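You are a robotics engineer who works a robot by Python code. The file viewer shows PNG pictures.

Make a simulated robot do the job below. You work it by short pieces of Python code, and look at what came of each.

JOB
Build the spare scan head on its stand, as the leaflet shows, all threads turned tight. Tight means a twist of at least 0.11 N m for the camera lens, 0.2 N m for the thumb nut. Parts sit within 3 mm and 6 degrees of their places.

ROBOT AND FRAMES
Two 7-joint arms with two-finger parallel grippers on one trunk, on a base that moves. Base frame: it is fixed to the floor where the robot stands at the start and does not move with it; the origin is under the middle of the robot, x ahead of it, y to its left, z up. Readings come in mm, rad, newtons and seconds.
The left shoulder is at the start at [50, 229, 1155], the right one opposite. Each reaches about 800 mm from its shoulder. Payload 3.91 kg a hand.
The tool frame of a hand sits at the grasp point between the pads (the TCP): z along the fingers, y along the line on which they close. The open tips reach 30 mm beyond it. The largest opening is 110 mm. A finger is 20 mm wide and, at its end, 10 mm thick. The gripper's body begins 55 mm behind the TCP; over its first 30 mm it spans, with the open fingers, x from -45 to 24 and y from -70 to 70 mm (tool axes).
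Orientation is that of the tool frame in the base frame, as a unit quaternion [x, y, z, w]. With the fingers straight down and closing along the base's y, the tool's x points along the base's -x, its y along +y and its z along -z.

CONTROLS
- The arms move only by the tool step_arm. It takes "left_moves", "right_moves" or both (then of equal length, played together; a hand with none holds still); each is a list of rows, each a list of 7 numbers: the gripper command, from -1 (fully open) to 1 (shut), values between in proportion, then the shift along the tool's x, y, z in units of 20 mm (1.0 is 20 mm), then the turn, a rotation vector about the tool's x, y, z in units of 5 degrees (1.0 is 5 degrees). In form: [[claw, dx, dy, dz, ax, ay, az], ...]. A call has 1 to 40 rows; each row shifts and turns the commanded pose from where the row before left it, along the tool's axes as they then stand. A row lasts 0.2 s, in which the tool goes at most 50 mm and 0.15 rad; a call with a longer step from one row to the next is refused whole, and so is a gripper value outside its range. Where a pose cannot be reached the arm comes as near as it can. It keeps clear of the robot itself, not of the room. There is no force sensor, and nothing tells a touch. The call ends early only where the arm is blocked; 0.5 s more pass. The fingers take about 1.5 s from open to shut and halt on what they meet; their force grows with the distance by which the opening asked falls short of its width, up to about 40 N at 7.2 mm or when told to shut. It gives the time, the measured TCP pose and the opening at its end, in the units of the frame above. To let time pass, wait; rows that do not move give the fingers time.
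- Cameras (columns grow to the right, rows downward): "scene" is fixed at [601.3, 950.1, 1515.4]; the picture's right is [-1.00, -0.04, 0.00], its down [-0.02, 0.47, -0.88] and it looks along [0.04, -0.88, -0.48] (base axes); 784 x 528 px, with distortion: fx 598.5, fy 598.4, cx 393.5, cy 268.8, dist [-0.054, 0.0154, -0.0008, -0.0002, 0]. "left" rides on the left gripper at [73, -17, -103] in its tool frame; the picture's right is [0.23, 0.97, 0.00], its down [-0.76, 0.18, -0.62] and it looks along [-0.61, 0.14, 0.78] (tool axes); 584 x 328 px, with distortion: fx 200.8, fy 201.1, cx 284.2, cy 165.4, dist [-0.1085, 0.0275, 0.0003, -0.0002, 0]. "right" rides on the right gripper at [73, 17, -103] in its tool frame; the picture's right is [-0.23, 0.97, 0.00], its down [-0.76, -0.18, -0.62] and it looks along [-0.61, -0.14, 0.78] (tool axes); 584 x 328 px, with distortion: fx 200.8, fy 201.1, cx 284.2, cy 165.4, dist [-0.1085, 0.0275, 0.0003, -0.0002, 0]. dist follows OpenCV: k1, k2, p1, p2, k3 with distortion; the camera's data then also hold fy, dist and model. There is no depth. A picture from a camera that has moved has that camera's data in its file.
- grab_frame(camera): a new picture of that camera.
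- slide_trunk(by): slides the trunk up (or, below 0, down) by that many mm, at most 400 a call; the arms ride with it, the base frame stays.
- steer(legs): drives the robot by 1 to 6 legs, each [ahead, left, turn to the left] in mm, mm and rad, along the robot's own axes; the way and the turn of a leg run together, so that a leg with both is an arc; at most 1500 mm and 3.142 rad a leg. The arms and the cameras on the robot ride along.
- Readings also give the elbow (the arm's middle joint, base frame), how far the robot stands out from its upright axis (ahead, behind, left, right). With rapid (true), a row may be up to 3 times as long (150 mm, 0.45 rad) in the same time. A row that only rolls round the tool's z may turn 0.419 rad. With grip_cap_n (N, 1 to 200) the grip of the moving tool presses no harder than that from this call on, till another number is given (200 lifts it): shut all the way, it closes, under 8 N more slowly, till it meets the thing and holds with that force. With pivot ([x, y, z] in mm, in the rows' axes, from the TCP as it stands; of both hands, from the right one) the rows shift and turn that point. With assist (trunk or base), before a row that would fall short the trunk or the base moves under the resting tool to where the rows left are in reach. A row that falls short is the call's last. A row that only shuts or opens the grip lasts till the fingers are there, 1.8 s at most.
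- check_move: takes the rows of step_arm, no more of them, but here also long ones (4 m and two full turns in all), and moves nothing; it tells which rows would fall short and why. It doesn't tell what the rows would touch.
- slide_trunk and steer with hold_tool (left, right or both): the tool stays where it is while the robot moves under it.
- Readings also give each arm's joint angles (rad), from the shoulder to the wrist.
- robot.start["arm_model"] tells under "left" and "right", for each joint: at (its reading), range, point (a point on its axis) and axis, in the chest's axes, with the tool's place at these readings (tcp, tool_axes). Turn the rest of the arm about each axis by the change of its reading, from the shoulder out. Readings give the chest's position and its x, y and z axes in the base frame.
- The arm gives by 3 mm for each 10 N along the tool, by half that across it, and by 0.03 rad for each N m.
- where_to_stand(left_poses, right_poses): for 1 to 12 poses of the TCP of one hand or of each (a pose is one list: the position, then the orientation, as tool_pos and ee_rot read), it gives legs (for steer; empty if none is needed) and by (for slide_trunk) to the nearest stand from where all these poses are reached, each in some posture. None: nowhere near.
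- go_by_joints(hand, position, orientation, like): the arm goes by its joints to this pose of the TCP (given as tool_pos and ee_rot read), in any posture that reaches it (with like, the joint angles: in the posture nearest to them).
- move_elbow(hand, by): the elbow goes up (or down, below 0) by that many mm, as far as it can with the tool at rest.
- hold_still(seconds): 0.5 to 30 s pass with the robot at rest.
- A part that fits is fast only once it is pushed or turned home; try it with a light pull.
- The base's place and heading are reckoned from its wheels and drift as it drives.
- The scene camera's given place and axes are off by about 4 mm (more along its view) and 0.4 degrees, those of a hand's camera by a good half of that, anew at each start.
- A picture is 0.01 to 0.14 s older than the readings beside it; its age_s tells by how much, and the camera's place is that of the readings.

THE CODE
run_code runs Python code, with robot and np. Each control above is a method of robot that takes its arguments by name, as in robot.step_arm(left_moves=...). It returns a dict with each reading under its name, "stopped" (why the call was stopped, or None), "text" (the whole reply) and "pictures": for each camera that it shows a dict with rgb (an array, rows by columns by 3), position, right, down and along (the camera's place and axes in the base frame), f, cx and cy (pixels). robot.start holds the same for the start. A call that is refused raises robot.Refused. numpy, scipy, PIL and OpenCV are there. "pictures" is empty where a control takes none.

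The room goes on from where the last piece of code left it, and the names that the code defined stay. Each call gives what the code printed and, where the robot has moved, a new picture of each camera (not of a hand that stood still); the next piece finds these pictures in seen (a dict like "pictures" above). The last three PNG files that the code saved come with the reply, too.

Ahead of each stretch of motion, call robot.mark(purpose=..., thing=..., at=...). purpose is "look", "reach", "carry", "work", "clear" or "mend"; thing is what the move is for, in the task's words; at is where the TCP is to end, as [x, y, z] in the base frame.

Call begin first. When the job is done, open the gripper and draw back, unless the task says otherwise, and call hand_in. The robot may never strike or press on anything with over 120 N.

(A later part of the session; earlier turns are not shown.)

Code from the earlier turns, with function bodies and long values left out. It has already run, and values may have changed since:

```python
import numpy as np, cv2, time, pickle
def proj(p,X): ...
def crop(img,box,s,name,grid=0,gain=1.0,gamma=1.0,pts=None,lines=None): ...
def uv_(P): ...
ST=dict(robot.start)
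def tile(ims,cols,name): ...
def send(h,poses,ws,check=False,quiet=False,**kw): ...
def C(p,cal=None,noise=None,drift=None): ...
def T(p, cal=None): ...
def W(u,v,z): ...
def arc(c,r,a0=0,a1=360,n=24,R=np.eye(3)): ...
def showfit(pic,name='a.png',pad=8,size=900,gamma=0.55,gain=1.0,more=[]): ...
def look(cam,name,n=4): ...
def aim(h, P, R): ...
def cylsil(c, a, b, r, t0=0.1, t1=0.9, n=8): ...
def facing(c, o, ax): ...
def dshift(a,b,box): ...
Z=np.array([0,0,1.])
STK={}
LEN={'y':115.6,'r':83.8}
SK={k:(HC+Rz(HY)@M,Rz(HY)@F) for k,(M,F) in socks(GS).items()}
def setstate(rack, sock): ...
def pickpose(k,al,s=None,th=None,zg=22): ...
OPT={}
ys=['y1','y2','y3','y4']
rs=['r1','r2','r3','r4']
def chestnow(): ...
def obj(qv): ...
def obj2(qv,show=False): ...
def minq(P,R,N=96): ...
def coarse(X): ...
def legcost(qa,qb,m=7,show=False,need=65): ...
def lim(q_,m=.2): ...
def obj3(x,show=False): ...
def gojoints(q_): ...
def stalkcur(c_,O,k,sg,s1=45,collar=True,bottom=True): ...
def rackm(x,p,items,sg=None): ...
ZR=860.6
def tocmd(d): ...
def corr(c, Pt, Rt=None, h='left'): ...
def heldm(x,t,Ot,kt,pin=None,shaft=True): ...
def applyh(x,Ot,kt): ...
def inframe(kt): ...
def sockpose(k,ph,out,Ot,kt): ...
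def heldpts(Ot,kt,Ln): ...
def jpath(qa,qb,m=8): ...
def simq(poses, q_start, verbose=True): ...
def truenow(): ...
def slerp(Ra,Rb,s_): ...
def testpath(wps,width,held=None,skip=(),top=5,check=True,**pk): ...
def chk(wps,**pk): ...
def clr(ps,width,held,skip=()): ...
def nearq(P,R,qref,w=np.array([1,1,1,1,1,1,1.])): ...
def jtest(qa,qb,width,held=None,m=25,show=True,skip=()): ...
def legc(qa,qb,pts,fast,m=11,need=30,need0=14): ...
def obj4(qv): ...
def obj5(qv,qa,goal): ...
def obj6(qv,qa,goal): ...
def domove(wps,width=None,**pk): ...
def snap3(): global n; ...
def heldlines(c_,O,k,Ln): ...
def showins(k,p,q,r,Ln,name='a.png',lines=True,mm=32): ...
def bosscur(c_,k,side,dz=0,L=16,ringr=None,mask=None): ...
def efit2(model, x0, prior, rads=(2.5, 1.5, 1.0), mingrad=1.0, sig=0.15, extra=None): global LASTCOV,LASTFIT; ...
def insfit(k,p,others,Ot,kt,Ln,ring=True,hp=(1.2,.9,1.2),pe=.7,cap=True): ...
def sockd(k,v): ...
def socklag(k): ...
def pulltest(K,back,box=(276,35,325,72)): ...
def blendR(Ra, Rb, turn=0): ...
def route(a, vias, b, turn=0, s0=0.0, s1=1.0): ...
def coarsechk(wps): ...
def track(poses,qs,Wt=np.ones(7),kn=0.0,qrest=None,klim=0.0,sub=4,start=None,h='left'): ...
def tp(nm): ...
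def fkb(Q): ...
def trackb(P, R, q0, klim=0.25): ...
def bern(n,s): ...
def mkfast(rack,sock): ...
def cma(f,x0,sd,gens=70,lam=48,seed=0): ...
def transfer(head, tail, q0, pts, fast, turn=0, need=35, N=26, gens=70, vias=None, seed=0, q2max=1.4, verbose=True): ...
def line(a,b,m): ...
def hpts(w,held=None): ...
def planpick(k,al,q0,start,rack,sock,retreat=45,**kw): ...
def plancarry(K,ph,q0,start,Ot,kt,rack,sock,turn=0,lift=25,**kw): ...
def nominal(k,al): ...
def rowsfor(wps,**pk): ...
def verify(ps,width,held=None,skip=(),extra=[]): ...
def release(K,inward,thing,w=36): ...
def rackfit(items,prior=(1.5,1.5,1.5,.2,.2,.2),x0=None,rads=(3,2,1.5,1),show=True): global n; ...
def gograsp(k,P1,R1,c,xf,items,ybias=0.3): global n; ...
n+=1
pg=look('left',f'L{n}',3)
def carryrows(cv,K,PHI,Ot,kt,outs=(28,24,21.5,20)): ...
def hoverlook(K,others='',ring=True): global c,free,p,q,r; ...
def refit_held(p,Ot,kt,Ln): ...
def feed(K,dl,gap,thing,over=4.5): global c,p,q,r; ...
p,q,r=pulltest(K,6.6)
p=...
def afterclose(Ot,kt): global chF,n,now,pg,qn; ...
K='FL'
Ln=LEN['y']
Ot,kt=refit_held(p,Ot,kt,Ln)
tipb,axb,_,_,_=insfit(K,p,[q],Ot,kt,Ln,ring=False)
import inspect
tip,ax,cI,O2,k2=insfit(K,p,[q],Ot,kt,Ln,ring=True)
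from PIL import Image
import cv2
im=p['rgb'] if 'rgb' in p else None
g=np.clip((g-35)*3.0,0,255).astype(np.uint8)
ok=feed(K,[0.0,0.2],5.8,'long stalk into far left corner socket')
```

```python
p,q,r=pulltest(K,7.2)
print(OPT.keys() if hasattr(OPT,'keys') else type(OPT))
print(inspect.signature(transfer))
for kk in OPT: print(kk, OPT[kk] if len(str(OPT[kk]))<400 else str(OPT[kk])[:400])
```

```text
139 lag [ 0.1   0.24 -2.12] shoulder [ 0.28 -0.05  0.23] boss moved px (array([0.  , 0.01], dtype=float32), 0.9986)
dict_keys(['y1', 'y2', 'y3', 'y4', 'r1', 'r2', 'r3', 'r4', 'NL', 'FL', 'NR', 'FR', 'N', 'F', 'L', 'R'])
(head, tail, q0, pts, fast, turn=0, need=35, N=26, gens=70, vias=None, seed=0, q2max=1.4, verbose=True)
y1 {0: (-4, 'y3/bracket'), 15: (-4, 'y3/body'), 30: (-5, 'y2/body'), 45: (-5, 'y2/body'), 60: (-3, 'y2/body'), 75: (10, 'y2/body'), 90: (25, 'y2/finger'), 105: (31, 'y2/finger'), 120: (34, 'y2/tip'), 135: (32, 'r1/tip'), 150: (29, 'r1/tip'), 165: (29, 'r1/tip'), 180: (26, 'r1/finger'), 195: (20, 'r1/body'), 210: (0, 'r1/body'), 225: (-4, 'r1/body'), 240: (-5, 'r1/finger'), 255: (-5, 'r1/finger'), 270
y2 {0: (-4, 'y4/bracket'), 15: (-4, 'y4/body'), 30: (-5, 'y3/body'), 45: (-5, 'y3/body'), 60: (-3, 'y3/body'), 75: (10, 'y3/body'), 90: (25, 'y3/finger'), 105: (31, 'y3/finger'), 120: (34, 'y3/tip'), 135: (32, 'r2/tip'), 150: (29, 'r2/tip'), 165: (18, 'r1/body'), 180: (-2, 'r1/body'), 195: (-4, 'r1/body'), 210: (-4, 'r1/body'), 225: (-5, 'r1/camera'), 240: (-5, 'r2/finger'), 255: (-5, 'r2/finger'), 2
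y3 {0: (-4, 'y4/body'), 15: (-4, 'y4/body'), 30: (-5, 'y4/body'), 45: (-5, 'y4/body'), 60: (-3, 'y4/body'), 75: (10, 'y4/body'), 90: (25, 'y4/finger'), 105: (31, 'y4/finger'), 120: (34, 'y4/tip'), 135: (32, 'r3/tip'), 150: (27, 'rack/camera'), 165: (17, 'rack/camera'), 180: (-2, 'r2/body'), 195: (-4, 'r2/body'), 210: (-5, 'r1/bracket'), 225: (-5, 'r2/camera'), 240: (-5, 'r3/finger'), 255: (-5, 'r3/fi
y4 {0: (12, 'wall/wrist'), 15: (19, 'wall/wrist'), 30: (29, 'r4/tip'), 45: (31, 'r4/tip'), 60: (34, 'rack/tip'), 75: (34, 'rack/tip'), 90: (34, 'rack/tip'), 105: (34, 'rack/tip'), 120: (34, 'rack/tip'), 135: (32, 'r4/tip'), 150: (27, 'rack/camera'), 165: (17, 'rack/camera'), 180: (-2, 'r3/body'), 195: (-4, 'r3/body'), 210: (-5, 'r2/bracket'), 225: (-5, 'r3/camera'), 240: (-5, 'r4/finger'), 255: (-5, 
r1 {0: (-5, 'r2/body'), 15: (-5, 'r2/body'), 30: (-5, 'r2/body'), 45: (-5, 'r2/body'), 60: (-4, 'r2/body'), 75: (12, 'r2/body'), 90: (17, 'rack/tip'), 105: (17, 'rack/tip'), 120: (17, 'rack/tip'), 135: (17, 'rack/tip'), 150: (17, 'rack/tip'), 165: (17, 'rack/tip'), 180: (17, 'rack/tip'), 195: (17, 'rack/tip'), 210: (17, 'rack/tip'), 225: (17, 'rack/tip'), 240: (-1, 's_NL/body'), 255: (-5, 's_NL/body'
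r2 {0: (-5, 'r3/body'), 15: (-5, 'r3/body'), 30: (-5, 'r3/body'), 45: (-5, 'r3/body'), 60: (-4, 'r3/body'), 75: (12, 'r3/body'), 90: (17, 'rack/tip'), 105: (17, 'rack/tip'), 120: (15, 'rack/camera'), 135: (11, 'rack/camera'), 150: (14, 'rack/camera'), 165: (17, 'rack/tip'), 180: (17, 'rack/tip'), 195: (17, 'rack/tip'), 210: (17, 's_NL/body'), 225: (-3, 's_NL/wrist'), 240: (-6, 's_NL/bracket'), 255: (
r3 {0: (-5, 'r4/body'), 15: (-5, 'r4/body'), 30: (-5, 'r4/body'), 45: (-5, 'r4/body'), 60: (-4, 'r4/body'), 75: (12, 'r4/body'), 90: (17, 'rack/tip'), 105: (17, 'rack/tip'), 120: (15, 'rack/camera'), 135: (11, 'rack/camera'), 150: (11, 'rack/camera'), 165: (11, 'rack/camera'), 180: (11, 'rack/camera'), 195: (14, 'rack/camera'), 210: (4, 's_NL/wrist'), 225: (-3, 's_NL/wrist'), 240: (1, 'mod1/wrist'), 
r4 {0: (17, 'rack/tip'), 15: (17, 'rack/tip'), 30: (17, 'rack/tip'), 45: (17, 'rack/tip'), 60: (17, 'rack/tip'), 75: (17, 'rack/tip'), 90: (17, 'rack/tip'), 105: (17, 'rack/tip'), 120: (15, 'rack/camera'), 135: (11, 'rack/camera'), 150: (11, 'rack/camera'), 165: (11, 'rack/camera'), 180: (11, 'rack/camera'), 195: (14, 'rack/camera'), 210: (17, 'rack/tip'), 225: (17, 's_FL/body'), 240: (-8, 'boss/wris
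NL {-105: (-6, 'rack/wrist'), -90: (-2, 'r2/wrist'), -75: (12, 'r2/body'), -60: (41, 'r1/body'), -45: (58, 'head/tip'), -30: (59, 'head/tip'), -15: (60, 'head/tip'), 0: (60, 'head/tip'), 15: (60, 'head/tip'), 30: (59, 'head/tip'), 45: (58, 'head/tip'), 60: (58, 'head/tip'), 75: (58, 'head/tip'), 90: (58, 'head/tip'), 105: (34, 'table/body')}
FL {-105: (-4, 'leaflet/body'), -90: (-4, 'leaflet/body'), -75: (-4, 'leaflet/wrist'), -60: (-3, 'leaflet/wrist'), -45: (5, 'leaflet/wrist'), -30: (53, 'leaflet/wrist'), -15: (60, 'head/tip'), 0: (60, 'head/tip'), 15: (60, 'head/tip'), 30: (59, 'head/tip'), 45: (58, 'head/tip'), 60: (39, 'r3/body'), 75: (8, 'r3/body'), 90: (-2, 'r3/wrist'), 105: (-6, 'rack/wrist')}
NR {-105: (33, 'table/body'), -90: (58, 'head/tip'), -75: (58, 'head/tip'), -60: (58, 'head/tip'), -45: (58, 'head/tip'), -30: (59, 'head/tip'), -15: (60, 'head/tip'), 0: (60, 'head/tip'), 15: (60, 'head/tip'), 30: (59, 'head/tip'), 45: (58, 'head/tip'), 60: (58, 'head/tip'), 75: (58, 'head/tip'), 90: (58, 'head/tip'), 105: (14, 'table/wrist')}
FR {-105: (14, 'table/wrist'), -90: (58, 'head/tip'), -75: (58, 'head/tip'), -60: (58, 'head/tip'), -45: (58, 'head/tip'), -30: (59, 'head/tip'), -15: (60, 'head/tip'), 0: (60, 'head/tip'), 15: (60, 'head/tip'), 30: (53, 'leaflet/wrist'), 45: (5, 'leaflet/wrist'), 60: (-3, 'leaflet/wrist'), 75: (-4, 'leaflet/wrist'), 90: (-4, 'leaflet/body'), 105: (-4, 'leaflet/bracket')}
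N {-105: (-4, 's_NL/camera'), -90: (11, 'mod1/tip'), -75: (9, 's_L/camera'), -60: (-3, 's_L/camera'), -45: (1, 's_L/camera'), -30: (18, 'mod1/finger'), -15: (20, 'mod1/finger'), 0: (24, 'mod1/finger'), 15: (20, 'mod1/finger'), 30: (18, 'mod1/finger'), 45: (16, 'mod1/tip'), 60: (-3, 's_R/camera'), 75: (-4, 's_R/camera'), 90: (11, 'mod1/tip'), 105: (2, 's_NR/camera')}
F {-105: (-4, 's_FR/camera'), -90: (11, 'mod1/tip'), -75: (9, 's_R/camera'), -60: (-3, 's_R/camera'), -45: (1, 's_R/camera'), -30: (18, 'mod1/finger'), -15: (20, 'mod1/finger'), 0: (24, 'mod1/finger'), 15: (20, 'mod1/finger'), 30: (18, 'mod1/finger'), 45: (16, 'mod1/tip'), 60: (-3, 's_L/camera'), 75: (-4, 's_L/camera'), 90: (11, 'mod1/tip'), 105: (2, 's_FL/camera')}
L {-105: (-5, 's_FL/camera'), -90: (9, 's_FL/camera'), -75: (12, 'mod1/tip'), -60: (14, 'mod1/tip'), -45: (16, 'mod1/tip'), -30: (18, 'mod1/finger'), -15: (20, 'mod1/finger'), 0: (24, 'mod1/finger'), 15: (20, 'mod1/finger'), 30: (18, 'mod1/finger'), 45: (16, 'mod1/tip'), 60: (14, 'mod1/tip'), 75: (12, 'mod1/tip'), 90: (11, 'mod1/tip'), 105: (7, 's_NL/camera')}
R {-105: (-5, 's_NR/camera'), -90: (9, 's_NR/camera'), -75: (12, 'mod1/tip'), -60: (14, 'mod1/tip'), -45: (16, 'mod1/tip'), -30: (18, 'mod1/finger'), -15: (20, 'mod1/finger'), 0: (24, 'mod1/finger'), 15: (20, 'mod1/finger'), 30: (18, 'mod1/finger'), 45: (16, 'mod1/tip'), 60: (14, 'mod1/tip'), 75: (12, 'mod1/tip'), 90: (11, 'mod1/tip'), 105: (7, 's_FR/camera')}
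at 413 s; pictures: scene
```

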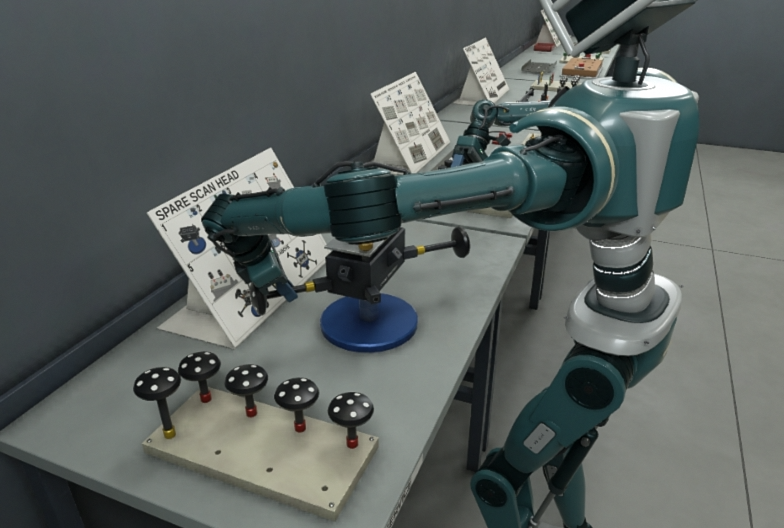

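```python
import time
qn=np.array(ST['left_joint angles']); chF=chestnow(); now=truenow()
rack=ys[3:]+rs; sock=['NR','FR','FL']
PK=[]
for AL_,vi in[(162,None),(162,[W(850,330,1130),W(760,520,1130),W(720,660,1040)])]:
    t0=time.time(); F,cv,Q=planpick('y4',AL_,qn,now,rack,sock,gens=80,vias=vi); PK.append((F,AL_,cv,Q)); print(AL_,F,time.time()-t0,[np.round(np.r_[uv_(w[0]),w[0][2]][:3]) for w in cv],np.round(Q[-1],2))
```

```text
cost 1479 L 379.0 rot 110.0 twist 79 joint path 3.8 least margins [0.   0.32 0.   0.69 0.58 0.43 1.66] q2 max 2.25 arm cl 42.0 {'mg': 584, 'err': 61, 'arm': 14, 'q2': 38}
   end q [ 2.97  2.21 -2.57  0.94  1.92 -0.92 -1.34] elbow [ 394.  480. 1052.] path [[784, 332, 1028], [741, 381, 1053], [717, 450, 1053], [700, 521, 1036], [699, 580, 1005], [735, 614, 956]]
162 1479.494645029139 14.269574403762817 [array([ 784.,  332., 1028.]), array([ 773.,  339., 1035.]), array([ 764.,  348., 1042.]), array([ 755.,  358., 1047.]), array([ 748.,  369., 1050.]), array([ 741.,  381., 1053.]), array([ 736.,  394., 1055.]), array([ 730.,  408., 1055.]), array([ 725.,  421., 1055.]), array([ 721.,  436., 1055.]), array([ 717.,  450., 1053.]), array([ 713.,  465., 1051.]), array([ 709.,  479., 1048.]), array([ 706.,  494., 1045.]), array([ 703.,  508., 1041.]), array([ 700.,  521., 1036.]), array([ 698.,  534., 1031.]), array([ 697.,  547., 1025.]), array([ 696.,  559., 1019.]), array([ 697.,  570., 1012.]), array([ 699.,  580., 1005.]), array([702., 589., 997.]), array([707., 597., 988.]), array([714., 604., 978.]), array([723., 609., 968.]), array([735., 614., 956.]), array([750., 616., 944.])] [ 2.97  2.21 -2.57  0.94  1.92 -0.92 -1.34]
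cost 1479 L 374.0 rot 112.0 twist 79 joint path 3.8 least margins [0.   0.32 0.   0.69 0.58 0.4  1.66] q2 max 2.25 arm cl 41.0 {'mg': 586, 'err': 60, 'cl': 1, 'arm': 14, 'q2': 38}
   end q [ 2.97  2.21 -2.57  0.94  1.92 -0.92 -1.34] elbow [ 394.  480. 1052.] path [[784, 332, 1028], [738, 381, 1048], [715, 450, 1045], [701, 522, 1029], [701, 581, 1001], [736, 614, 956]]
162 1478.648382721839 18.63456964492798 [array([ 784.,  332., 1028.]), array([ 772.,  339., 1034.]), array([ 761.,  348., 1040.]), array([ 752.,  358., 1044.]), array([ 744.,  369., 1046.]), array([ 738.,  381., 1048.]), array([ 732.,  394., 1049.]), array([ 727.,  407., 1049.]), array([ 722.,  421., 1048.]), array([ 718.,  436., 1047.]), array([ 715.,  450., 1045.]), array([ 711.,  465., 1043.]), array([ 708.,  480., 1040.]), array([ 706.,  494., 1037.]), array([ 703.,  508., 1033.]), array([ 701.,  522., 1029.]), array([ 700.,  535., 1024.]), array([ 699.,  548., 1019.]), array([ 698.,  560., 1014.]), array([ 699.,  571., 1008.]), array([ 701.,  581., 1001.]), array([704., 591., 994.]), array([709., 598., 986.]), array([715., 605., 977.]), array([724., 610., 967.]), array([736., 614., 956.]), array([750., 616., 944.])] [ 2.97  2.21 -2.57  0.94  1.92 -0.92 -1.34]
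at 413 s; pictures: none, as the robot has not moved
```

```python
print([ (np.round(j['range'],2)) for j in robot.start['arm_model']['left']['joints']] if 'joints' in robot.start['arm_model']['left'] else robot.start['arm_model']['left'].keys())
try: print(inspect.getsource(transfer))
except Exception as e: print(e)
for AL_ in(135,150,168):
    t0=time.time(); F,cv,Q=planpick('y4',AL_,qn,now,rack,sock,gens=60); PK.append((F,AL_,cv,Q)); print(AL_,F,time.time()-t0)
```

```text
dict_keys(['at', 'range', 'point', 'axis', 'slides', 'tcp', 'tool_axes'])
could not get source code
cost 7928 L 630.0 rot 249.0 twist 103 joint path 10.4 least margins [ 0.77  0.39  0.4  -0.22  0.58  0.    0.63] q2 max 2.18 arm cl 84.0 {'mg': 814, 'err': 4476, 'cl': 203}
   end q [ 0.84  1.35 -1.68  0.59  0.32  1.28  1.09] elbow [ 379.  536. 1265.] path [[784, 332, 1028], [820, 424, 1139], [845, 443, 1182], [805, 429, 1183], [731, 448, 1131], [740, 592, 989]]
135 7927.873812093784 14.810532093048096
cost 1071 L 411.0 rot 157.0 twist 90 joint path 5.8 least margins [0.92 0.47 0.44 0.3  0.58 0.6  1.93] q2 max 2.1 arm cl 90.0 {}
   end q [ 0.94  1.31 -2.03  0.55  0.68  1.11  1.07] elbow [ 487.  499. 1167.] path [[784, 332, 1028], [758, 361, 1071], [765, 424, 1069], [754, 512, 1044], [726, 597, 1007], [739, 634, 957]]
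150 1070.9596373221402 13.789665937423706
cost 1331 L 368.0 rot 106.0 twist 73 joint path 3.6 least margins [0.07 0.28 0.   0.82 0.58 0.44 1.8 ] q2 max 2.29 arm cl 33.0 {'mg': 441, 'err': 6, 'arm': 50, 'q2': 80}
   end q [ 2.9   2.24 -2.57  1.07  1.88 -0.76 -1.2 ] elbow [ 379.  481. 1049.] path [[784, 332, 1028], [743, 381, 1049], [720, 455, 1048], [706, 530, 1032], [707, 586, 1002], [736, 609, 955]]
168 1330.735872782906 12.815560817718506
at 413 s; pictures: none, as the robot has not moved
```

```python
F,AL,cv,Q=PK[3]; print(F,AL); k='y4'
P1,R1=pickpose(k,AL); Ot_n=R1.T@(np.r_[STK[k][:2],ZR]-P1); kt_n=R1.T@Z
for ph in(-45,-20,10):
    t0=time.time(); F2,cv2,Q2=plancarry('NL',ph,Q[-1],(P1,R1),Ot_n,kt_n,rs,sock,gens=50,lift=70); print(ph,F2,time.time()-t0)
```

```text
1070.9596373221402 150
cost 1121 L 372.0 rot 163.0 twist 156 joint path 3.5 least margins [1.5  0.56 0.52 0.3  2.11 0.78 1.76] q2 max 2.01 arm cl 90.0 {'err': 282}
   end q [ 1.47  1.87 -1.92  1.98 -0.75  1.15 -0.64] elbow [ 346.  540. 1230.] path [[802, 604, 987], [758, 570, 1013], [716, 528, 1024], [669, 477, 1021], [616, 417, 1007], [564, 354, 988]]
-45 1121.244623268105 17.555914640426636
cost 1167 L 375.0 rot 180.0 twist 176 joint path 3.8 least margins [1.51 0.41 0.52 0.3  1.66 0.89 1.76] q2 max 2.16 arm cl 90.0 {'err': 282}
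   end q [ 1.35  2.01 -1.74  2.28 -1.2   0.9  -0.43] elbow [ 306.  536. 1251.] path [[802, 604, 987], [760, 565, 1008], [714, 523, 1018], [665, 472, 1017], [615, 414, 1005], [561, 350, 991]]
-20 1167.1482129847852 15.433138132095337
cost 4543 L 445.0 rot 184.0 twist -162 joint path 5.6 least margins [1.37 0.22 0.47 0.08 1.66 0.89 0.  ] q2 max 2.35 arm cl 81.0 {'mg': 892, 'err': 2290, 'q2': 57}
   end q [ 1.6   2.16 -1.98  2.51  1.05 -0.93  3.  ] elbow [ 255.  526. 1222.] path [[802, 604, 987], [749, 606, 1027], [731, 566, 1055], [721, 518, 1064], [684, 461, 1048], [577, 361, 1002]]
10 4543.043339825814 15.4591224193573
at 413 s; pictures: none, as the robot has not moved
```

```python
setstate(rack,sock); ps=rowsfor(cv+[(P1-R1[:,2]*50,R1)]); ok,cl=verify(ps,36,extra=[(P1,R1),(P1+Z*40,R1),(P1+Z*70,R1)],skip=(k,'s_FL')); print(ok,cl,len(ps))
ok,cl=verify(ps,36,skip=(k,)); print(ok,cl,len(ps))
```

```text
clear [('r4', (27.0, 25, 'tip')), ('rack', (27.6, 24, 'camera')), ('table', (35.5, 24, 'camera')), ('r3', (39.8, 24, 'body'))]
arm (93, 'r2', 23) largest joint step 0.41 q at end [ 0.84  1.46 -1.85  0.68  0.57  1.13  1.06]
23 rows: every row is in reach
True 27.0 23
clear [('s_FL', (11.1, 1, 'tip')), ('boss', (40.0, 1, 'tip')), ('r1', (43.7, 18, 'camera')), ('r2', (44.2, 18, 'camera'))]
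arm (101, 'r1', 17) largest joint step 0.41 q at end [ 0.84  1.46 -1.85  0.68  0.57  1.13  1.06]
23 rows: every row is in reach
True 11.1 23
at 413 s; pictures: scene
```

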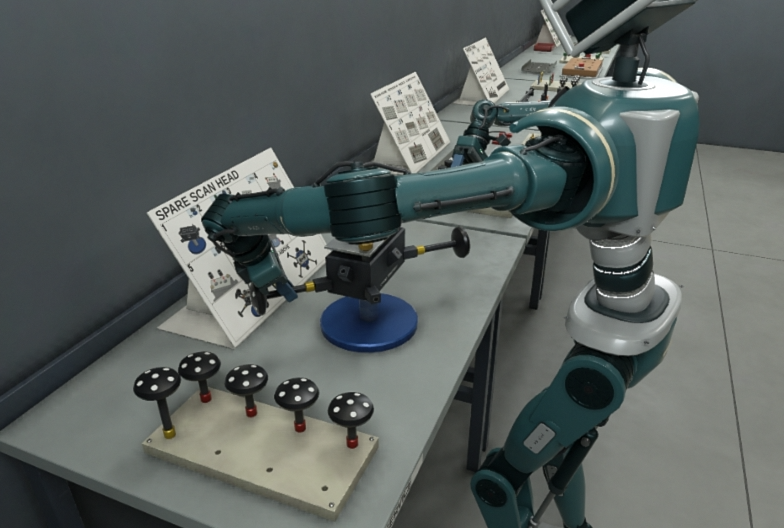

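```python
release(K,1.9,'long stalk in far left corner socket')
robot.mark(purpose='reach',thing='fourth long stalk',at=[float(x) for x in aim('left',P1,R1)[0]])
send('left',ps,[36]*len(ps))
items=[('y4',80),('r4',40)]
p,c,xf=rackfit(items,x0=[.7,1.4,-.2,0,.1,-.35])
```

```text
left t=418.9 P=[939.1 318.3 939.1] err=[-0.26  0.17 -0.19] rot_err(deg,tool)=[ 0.1  -0.13 -0.06] fk-cmd=[ 0.67 -0.27  0.21] w=35.5 q=[ 1.    1.44 -2.1   0.67  0.67  1.15  1.03] elbow=[618.4, 322.6, 1191.8] chest=[236.3, -60.8, 1232.3] stopped=None
Traceback (most recent call last):
  File "code232", line 5, in <module>
    p,c,xf=rackfit(items,x0=[.7,1.4,-.2,0,.1,-.35])
           ~~~~~~~^^^^^^^^^^^^^^^^^^^^^^^^^^^^^^^^^
  File "code211", line 11, in rackfit
    x=efit2(lambda x:rackm(np.r_[x,SG,0],p,items),x0,prior,rads=rads); NOISE[p['name']]=x.copy(); print(n,'pose fix',x)
AttributeError: 'list' object has no attribute 'remap'
at 419 s; pictures: scene, left
```

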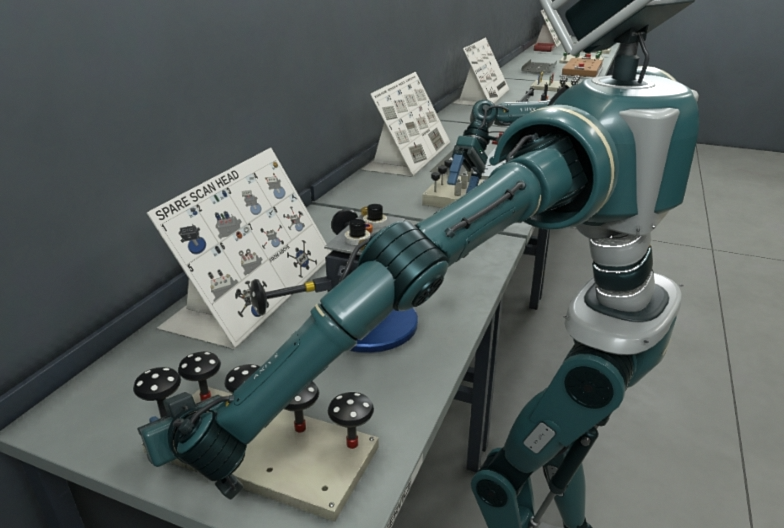

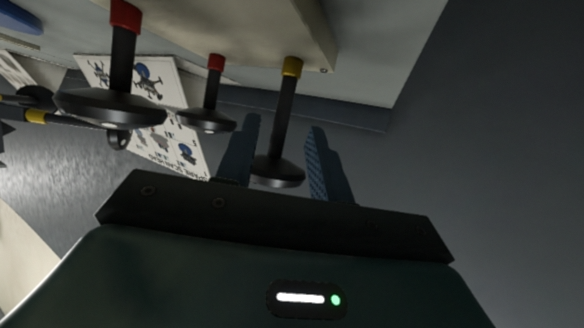

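```python
import cv2
items=[('y4',80),('r4',40),('r3',40)]
p,c,xf=rackfit(items,x0=[.7,1.4,-.2,0,.1,-.35])
```

```text
141 pose fix [ 0.62 -0.34 -0.66  0.1   0.2  -0.07]
at 419 s; pictures: a.png
```

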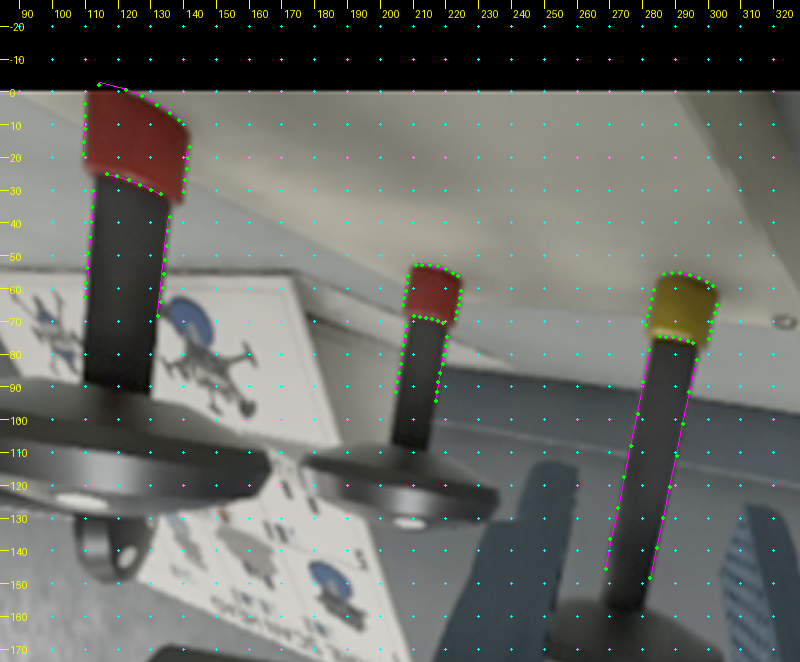

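```python
items=[('y4',50),('r4',40)]
res=gograsp(k,P1,R1,c,xf,items)
if res is not None:
    Ot,kt=res; Ot,kt=afterclose(Ot,kt); K='NL'; CAND=[]
    for ph in(-45,-30):
        F2,cvv,Q2=plancarry(K,ph,qn,now,Ot,kt,rs,sock,gens=70,lift=70); CAND.append((F2,ph,cvv))
```

```text
142 pose fix [ 0.84 -0.33 -1.17  0.09  0.22 -0.24]
grip point in tool [ 1.01 -0.09 21.54]
left t=421.1 P=[966.9 283.1 917.6] err=[-0.07 -0.51 -0.22] rot_err(deg,tool)=[ 0.   -0.03 -0.12] fk-cmd=[ 0.52 -0.73 -0.01] w=12.8 q=[ 0.92  1.27 -2.09  0.49  0.77  1.15  1.06] elbow=[641.3, 291.3, 1164.4] chest=[235.3, -61.3, 1239.0] stopped=None
in hand [-0.83 -0.35 -0.37  0.    0.01] [41.17  0.38 42.03] [-0.89  0.   -0.45]
cost 1321 L 371.0 rot 163.0 twist 156 joint path 3.6 least margins [1.46 0.59 0.42 0.25 2.09 0.79 1.8 ] q2 max 1.98 arm cl 89.0 {'mg': 14, 'err': 453}
   end q [ 1.51  1.87 -1.99  1.96 -0.76  1.13 -0.66] elbow [ 349.  539. 1235.] path [[802, 604, 988], [760, 571, 1012], [719, 530, 1023], [674, 477, 1021], [622, 416, 1007], [566, 354, 987]]
cost 1346 L 373.0 rot 172.0 twist 168 joint path 3.7 least margins [1.46 0.48 0.42 0.25 1.84 0.86 1.8 ] q2 max 2.09 arm cl 89.0 {'mg': 14, 'err': 453}
   end q [ 1.45  1.96 -1.87  2.15 -1.02  0.98 -0.54] elbow [ 322.  538. 1246.] path [[802, 604, 988], [761, 568, 1010], [719, 526, 1022], [672, 473, 1019], [620, 413, 1005], [564, 351, 989]]
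at 421 s; pictures: scene, left, a.png
```

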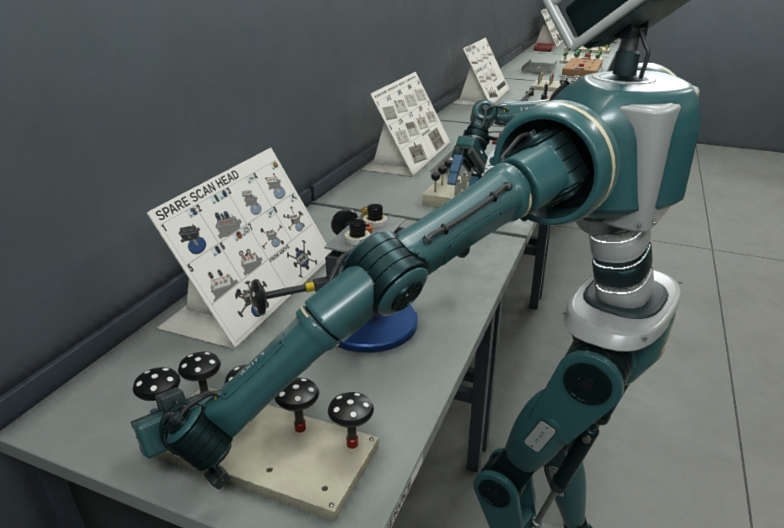

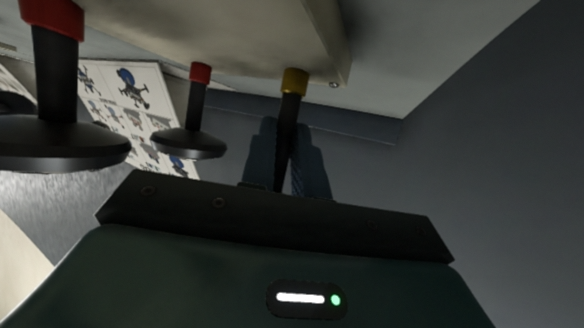

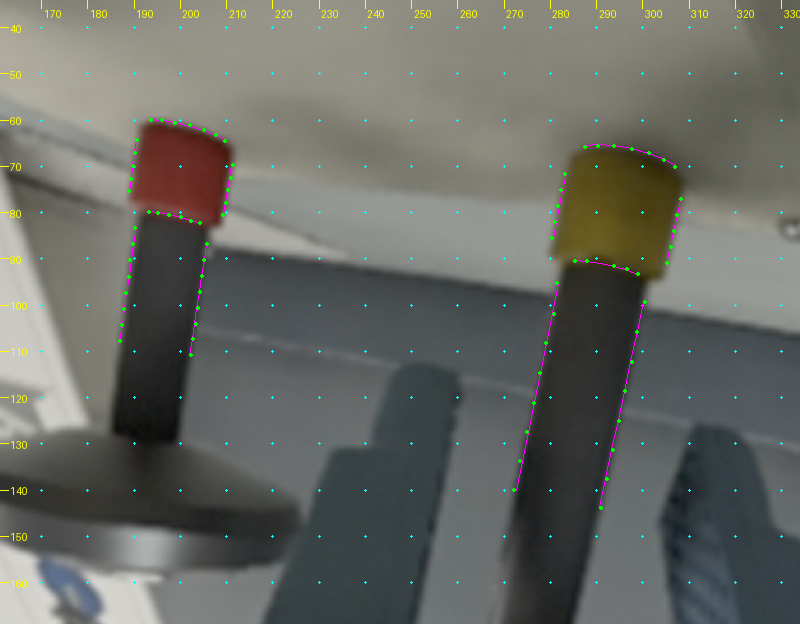

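```python
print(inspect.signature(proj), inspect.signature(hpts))
hp=hpts(13,heldpts(Ot,kt,LEN['y'])); print(type(hp), (hp[0].shape if isinstance(hp,tuple) else getattr(hp,'shape',None)))
qs=look('scene','S_tmp',1)
def visplot(K,ph,Ot,kt,Ln,cam,out=20,box=None,name=None):
    Pp,Rp=sockpose(K,ph,out,Ot,kt); hp=hpts(13,heldpts(Ot,kt,Ln)); pts=hp[0] if isinstance(hp,(tuple,list)) else hp
    pts=np.asarray(pts)[:,:3]; X=Pp+pts@Rp.T; uv=proj(cam,X); m=proj(cam,SK[K][0][None])[0]
    im=np.ascontiguousarray(np.clip(cam['rgb'],0,255).astype(np.uint8)); s=3; x0,y0=int(m[0])-70,int(m[1])-70
    x0=max(x0,0);y0=max(y0,0); g=cv2.resize(im[y0:y0+140,x0:x0+140],None,fx=s,fy=s,interpolation=cv2.INTER_CUBIC)
    for a in uv: cv2.circle(g,(int((a[0]-x0)*s),int((a[1]-y0)*s)),2,(255,0,255),-1)
    cv2.circle(g,(int((m[0]-x0)*s),int((m[1]-y0)*s)),6,(0,255,0),1); cv2.putText(g,f'{K} {ph}',(5,20),0,.6,(255,255,0),1); 
    o=np.zeros((420,420,3),np.uint8); o[:g.shape[0],:g.shape[1]]=g; return o
cs=C(qs)
Image.fromarray(np.hstack([visplot('NL',ph,Ot,kt,LEN['y'],cs) for ph in(-45,-30,-20)])).save('a.png')
```

```text
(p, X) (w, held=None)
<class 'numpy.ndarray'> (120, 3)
at 421 s; pictures: a.png
```

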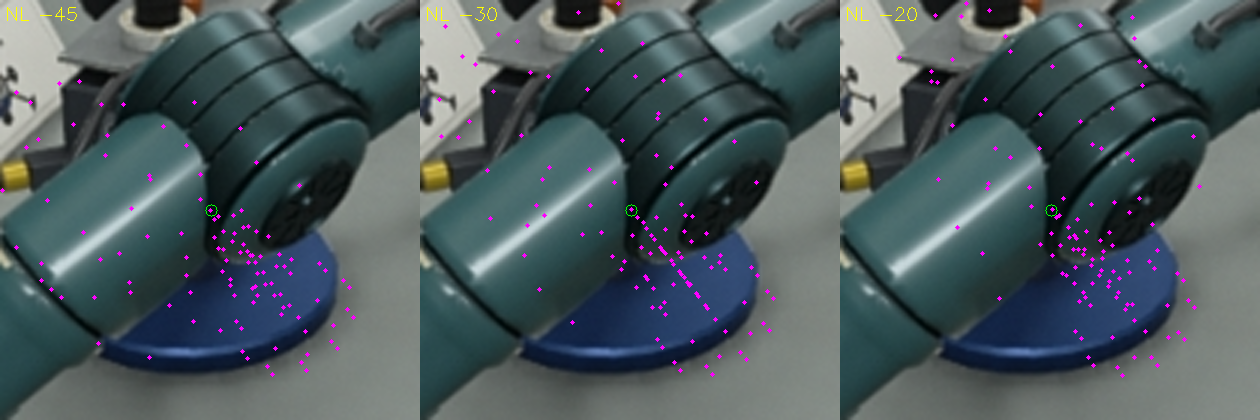

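```python
PHI=CAND[0][1]; cv=CAND[0][2]; setstate(rs,sock); held=heldpts(Ot,kt,LEN['y']); ps=carryrows(cv,K,PHI,Ot,kt); ok,cl=verify(ps,13,held,skip=('boss','rack','table'))
print(ok,cl,len(ps))
if ok and cl>15:
    robot.mark(purpose='carry',thing='long stalk to near left corner socket',at=[float(x) for x in ps[-1][0]])
    send('left',ps,[0]*len(ps)); hoverlook(K)
```

```text
clear [('head', (28.3, 31, 'held')), ('r4', (35.2, 1, 'held')), ('r3', (36.4, 16, 'held')), ('r1', (40.2, 23, 'body'))]
arm (96, 'r2', 0) largest joint step 0.2 q at end [ 1.46  1.91 -1.96  1.96 -0.75  1.16 -0.71]
31 rows: every row is in reach
True 28.3 31
left t=427.6 P=[651.2 109.6 982.6] err=[-0.03  0.89 -0.83] rot_err(deg,tool)=[-0.16  0.1   0.08] fk-cmd=[ 0.43 -0.28 -0.55] w=12.8 q=[ 1.39  1.91 -1.91  1.97 -0.72  1.14 -0.73] elbow=[512.6, 391.6, 1245.9] chest=[235.0, -60.6, 1237.2] stopped=None
144 by the readings [-0.39 -0.73  5.05] err [-0.31 -0.69  0.19]
at 428 s; pictures: scene, left, a.png
```

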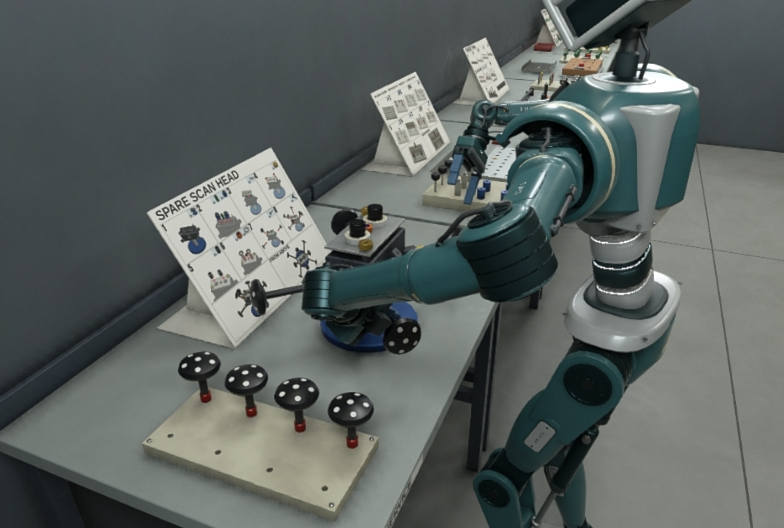

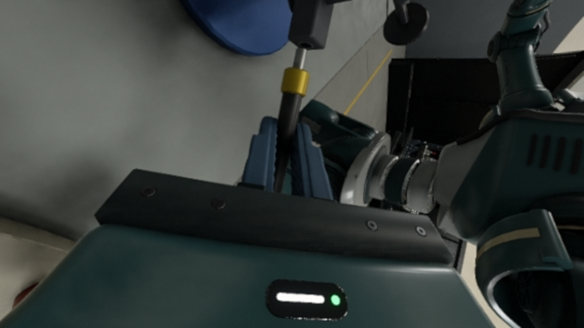

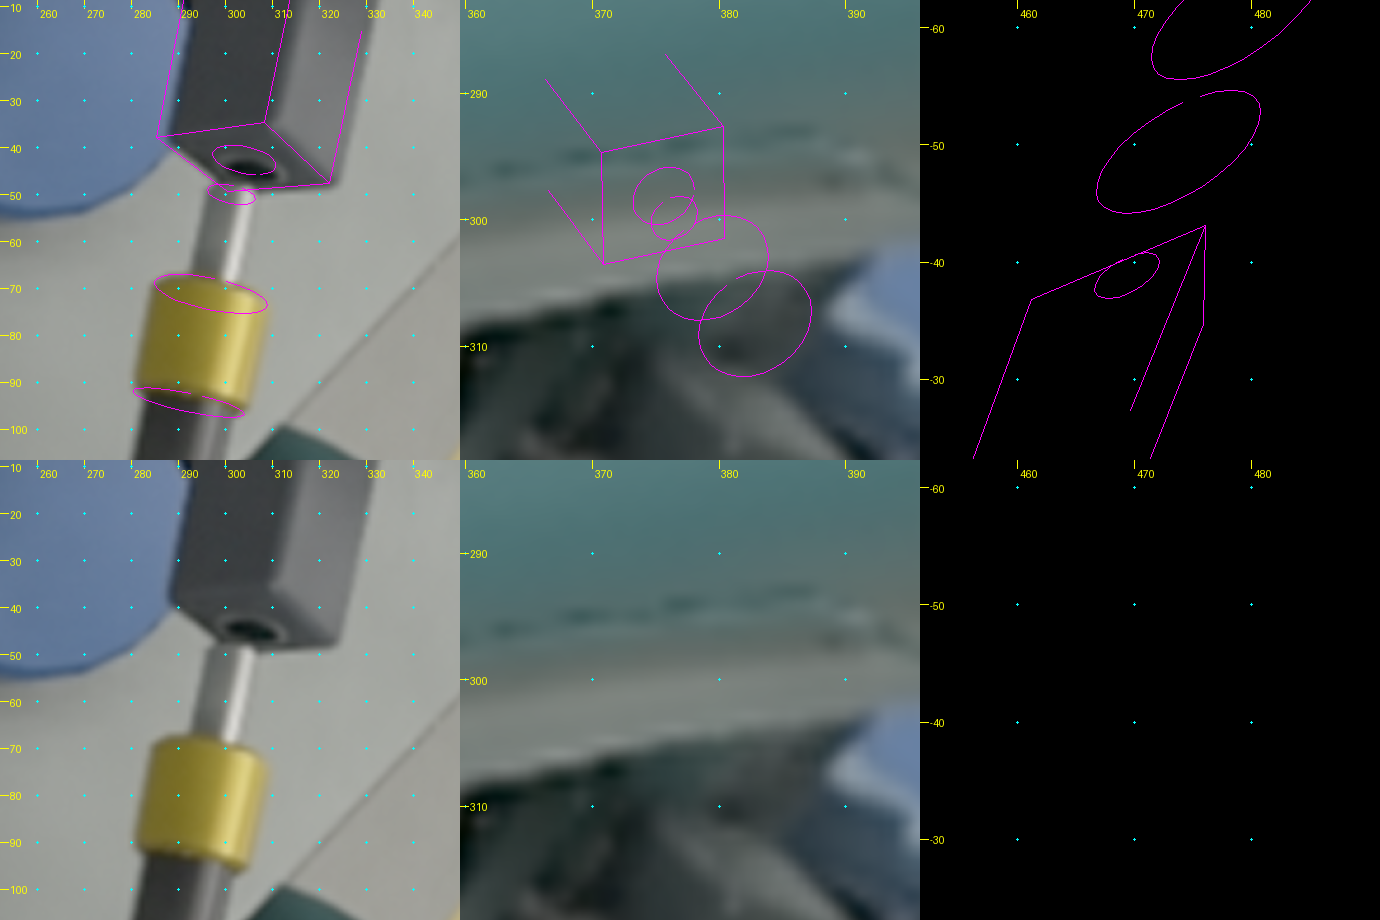

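```python
Ot,kt=refit_held(p,Ot,kt,Ln)
tipb,axb,_,_,_=insfit(K,p,[],Ot,kt,Ln,ring=False); print(tipb,axb)
tip,ax,cI,O2,k2=insfit(K,p,[],Ot,kt,Ln,ring=True); print(tip,ax)
showfit(p['name'],'a.png',size=900,pad=10)
print('view ray in socket frame',SK[K][1].T@((SK[K][0]-c['position'])/np.linalg.norm(SK[K][0]-c['position'])))
```

```text
in hand [-0.29 -0.11 -0.02  0.02  8.47  3.43]
NL pin tip (side, up, out) [-1.66 -1.91  5.32] +- [0.93 0.71 0.52] axis deg [0.66 0.61] hand shift [-1.06 -0.78 -0.  ] depth 0.0 sizes [18.51  4.9 ]
[-1.66 -1.91  5.32] [0.01 0.01 1.  ]
NL pin tip (side, up, out) [-0.06 -3.09  4.2 ] +- [0.82 0.64 0.42] axis deg [0.51 0.79] hand shift [ 0.38 -1.72 -1.2 ] depth -0.0 sizes [18.13  4.7 ]
[-0.06 -3.09  4.2 ] [0.01 0.01 1.  ]
view ray in socket frame [ 0.73 -0.57 -0.38]
at 428 s; pictures: a.png
```

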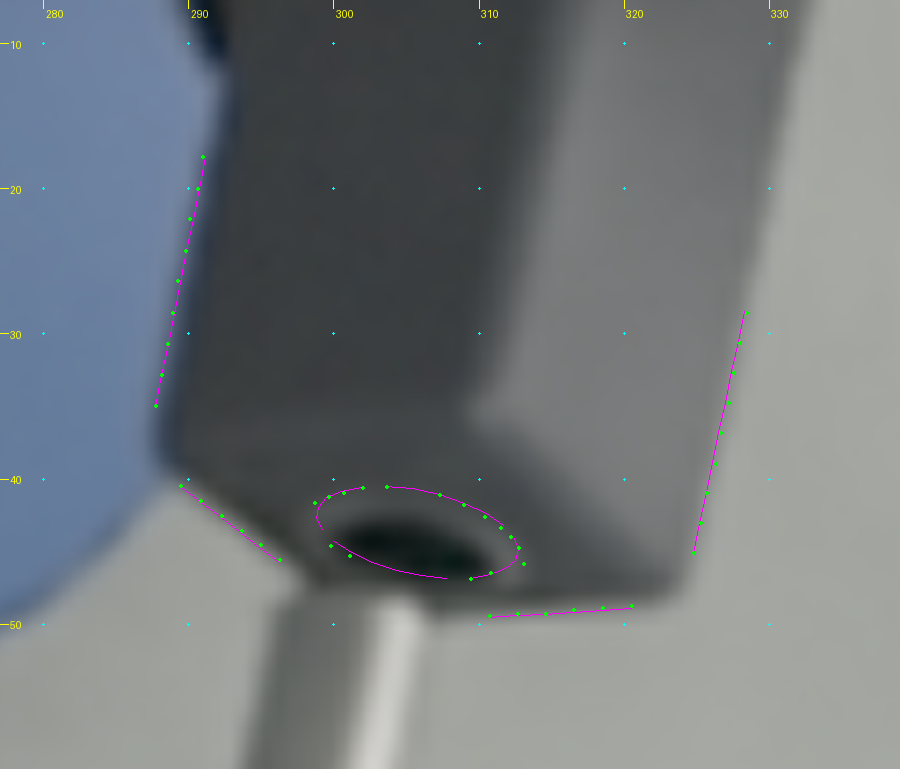

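```python
print('collar shift px vs third stalk',dshift('L137',f'L{n}',(279,64,311,100)))
O0,k0=res
xh=efit2(lambda x:heldm(x,T(pg),O0,k0,None,True),np.zeros(5),[.4,.7,.3,.003,.008],rads=(2,1.5,1)); Oa,ka=applyh(xh,O0,k0)
print(Oa,ka*100,Ot,kt*100)
t=T(p); ch=dict(chan=(.5,.5,-1))
def m_(x):
    O,k_=applyh(np.r_[x[:3],0,x[3]],Oa,ka); F=facing(t,O,k_)
    return [(a,b,ch) for a,b in cylsil(t,O,O+k_*15.7,x[4],.15,.85,n=8)]+[(t,arc(O,x[4],-45,45,8,F),ch)]
x=efit2(m_,np.r_[0,0,0,0,8.2],[.3,.6,.15,.006,.3],rads=(1.5,1,1)); print(x); Ob,kb=applyh(np.r_[x[:3],0,x[3]],Oa,ka)
for O_,k_ in((Oa,ka),(Ob,kb)):
    print('kin',SK[K][1].T@(c['P']+c['R']@(O_-k_*14.4)-SK[K][0]))
    for rg in(False,True):
        tip,ax,cI,O2,k2=insfit(K,p,[],O_,k_,Ln,ring=rg); print('   strong',tip[0]*.615+tip[1]*.788,'weak',tip[0]*.788-tip[1]*.615)
L=[proj(T(p),arc(Ob-kb*s,rr,0,360,30,facing(t,Ob,kb))) for s,rr in((0,8.25),(-15.7,8.25),(14.4,3.5),(12,3.5))]
crop(p['rgb'],(275,30,330,100),13,'a.png',gamma=.6,lines=L)
```

```text
collar shift px vs third stalk (array([ 6.  , 13.49], dtype=float32), 0.2013)
[41.17  0.38 42.03] [-89.12   0.14 -45.36] [40.88  0.27 42.01] [-89.1    1.81 -45.36]
[-0.31  0.11 -0.02 -0.    8.45]
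kin [-0.39 -0.73  5.05]
NL pin tip (side, up, out) [-1.49 -1.58  5.05] +- [0.93 0.71 0.52] axis deg [-0.02 -0.07] hand shift [-1.06 -0.78 -0.  ] depth 0.0 sizes [18.51  4.9 ]
   strong -2.162894190452976 weak -0.20497572863108315
NL pin tip (side, up, out) [-0.1  -2.61  4.06] +- [0.84 0.64 0.43] axis deg [-0.16  0.11] hand shift [ 0.17 -1.58 -1.06] depth 0.0 sizes [18.18  4.65]
   strong -2.118143512946627 weak 1.5264403450001318
kin [-0.23 -0.73  5.33]
NL pin tip (side, up, out) [-1.33 -1.58  5.33] +- [0.93 0.71 0.52] axis deg [-0.02 -0.07] hand shift [-1.06 -0.78 -0.  ] depth 0.0 sizes [18.51  4.9 ]
   strong -2.0644594316248277 weak -0.07030806137129264
NL pin tip (side, up, out) [ 0.27 -2.76  4.21] +- [0.83 0.64 0.42] axis deg [-0.16  0.11] hand shift [ 0.38 -1.72 -1.2 ] depth -0.0 sizes [18.13  4.7 ]
   strong -2.0081381729369534 weak 1.9146881846801338
at 428 s; pictures: a.png
```

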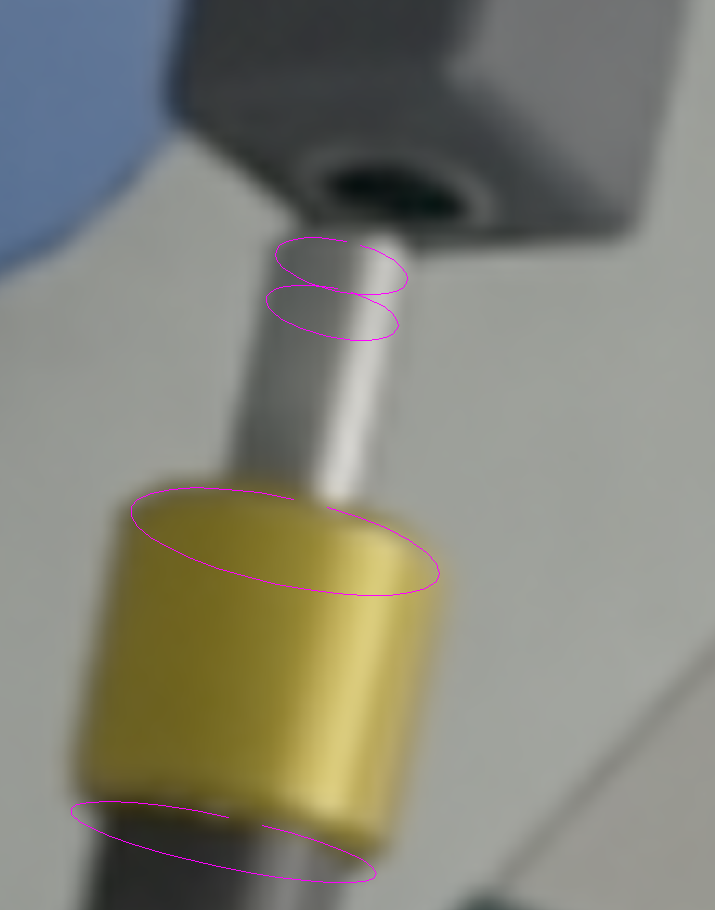

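```python
Ot,kt=Ob,kb
ok=feed(K,[0.75,1.75],4.9,'long stalk into near left corner socket'); print(ok)
```

```text
lag at 3 mm [ 0.65 -0.03  0.07]
lag [0.44 0.05 5.16]
145 shoulder [2.63 0.54 1.9 ]
True
at 430 s; pictures: scene, left, a.png
```

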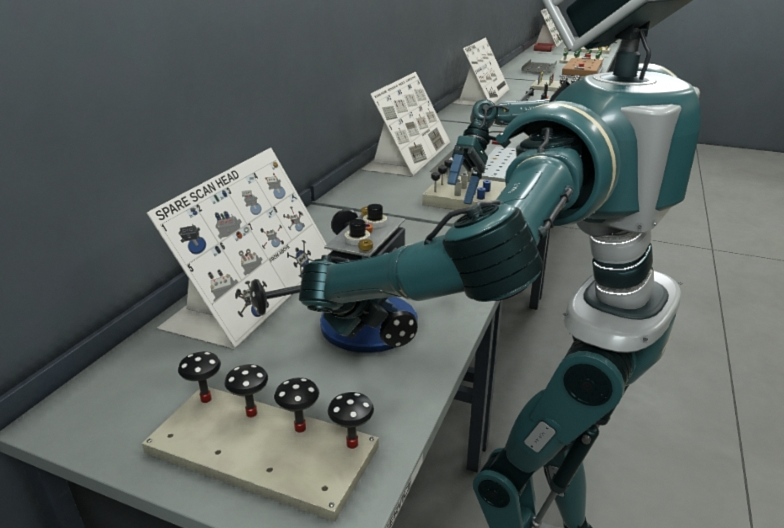

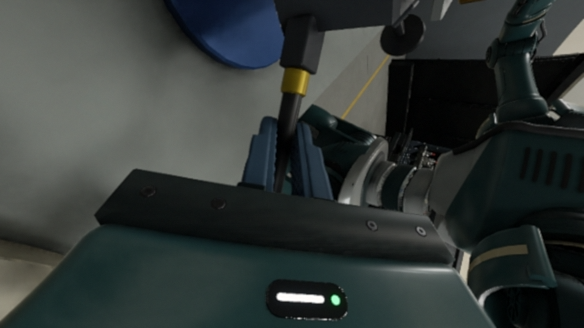

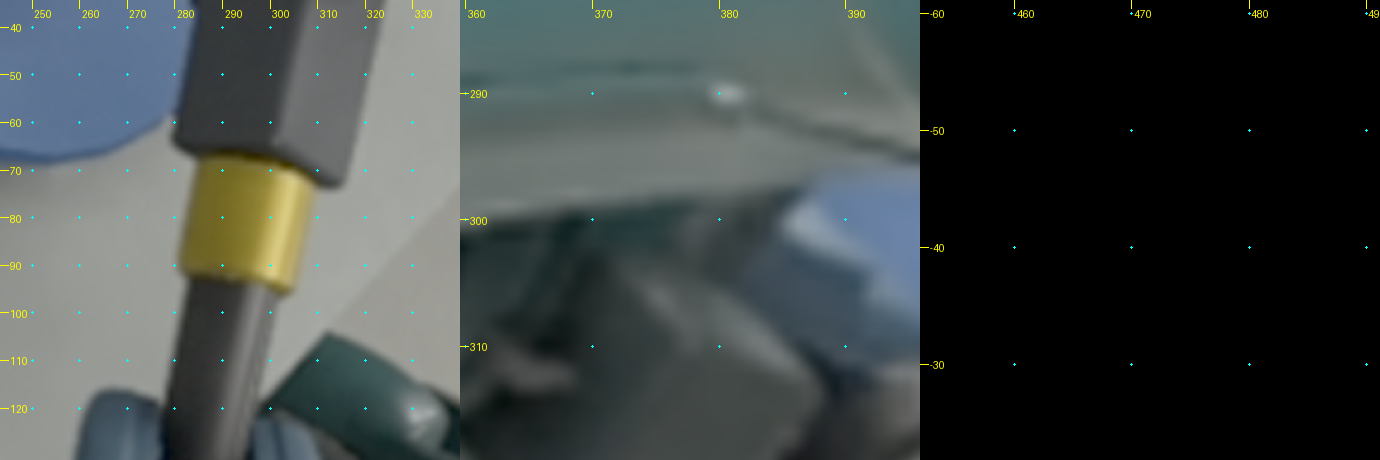

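```python
try:
    tip,ax,cI,O2,k2=insfit(K,p,[],Ot,kt,Ln,ring=False,cap=False); w_=tip[0]*.788-tip[1]*.615; print('out with pin on the bore axis',tip[2]+14.4+w_*0.38/0.925)
except Exception as e: print(e)
p,q,r=pulltest(K,7.0)
tile(showins(K,p,q,r,Ln,None,False),3,'a.png')
```

```text
NL pin tip (side, up, out) [  2.04   0.14 -12.5 ] +- [0.97 0.86 1.23] axis deg [0.01 0.21] hand shift [-0.57 -0.33 -0.  ] depth 0.0 sizes [18.4  4.9]
out with pin on the bore axis 2.528165060841009
146 lag [ 1.31 -0.07 -1.79] shoulder [2.62 0.61 1.9 ] boss moved px (array([-0.01,  0.02], dtype=float32), 0.9998)
at 431 s; pictures: scene, a.png
```

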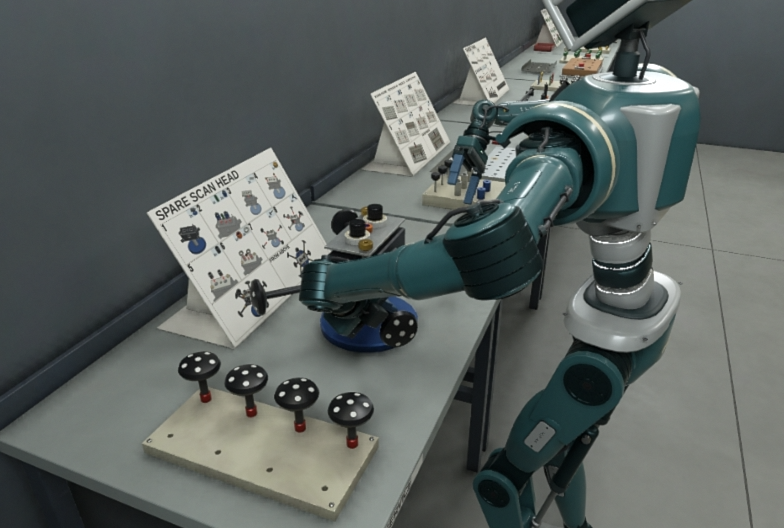

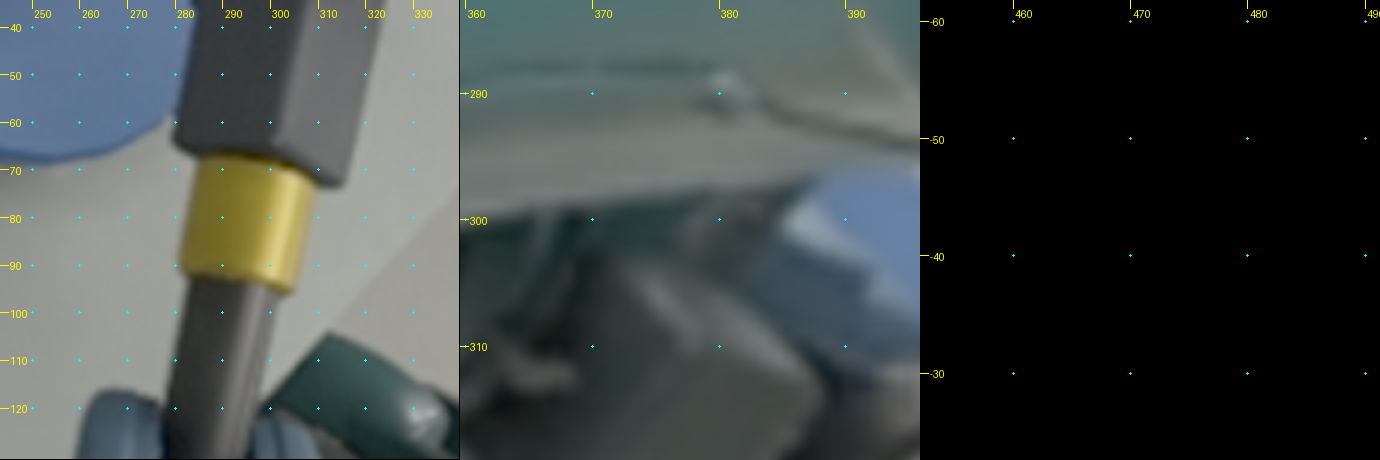

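```python
def seatplot(K,p,Ot,kt,name,gap=0.0,h=9.2):
    t=T(p); c=C(p); Fr=c['R'].T@SK[K][1]; O=Ot-kt*gap
    sq=[O+Fr[:,0]*a*h+Fr[:,1]*b*h for a,b in((1,1),(1,-1),(-1,-1),(-1,1),(1,1))]
    L=[proj(t,np.array(sq))]+[proj(t,np.array([s,s-Fr[:,2]*15])) for s in sq[:4]]+[proj(t,arc(Ot,8.25,-90,90,30,facing(t,Ot,kt)))]
    return crop(p['rgb'],(274,52,320,84),14,name,gamma=.55,lines=L)
seatplot(K,p,Ot,kt,'a.png',0.0); seatplot(K,p,Ot,kt,'b.png',1.5); crop(p['rgb'],(274,52,320,84),14,'c.png',gamma=.55)
```

```text
at 431 s; pictures: a.png, b.png, c.png
```

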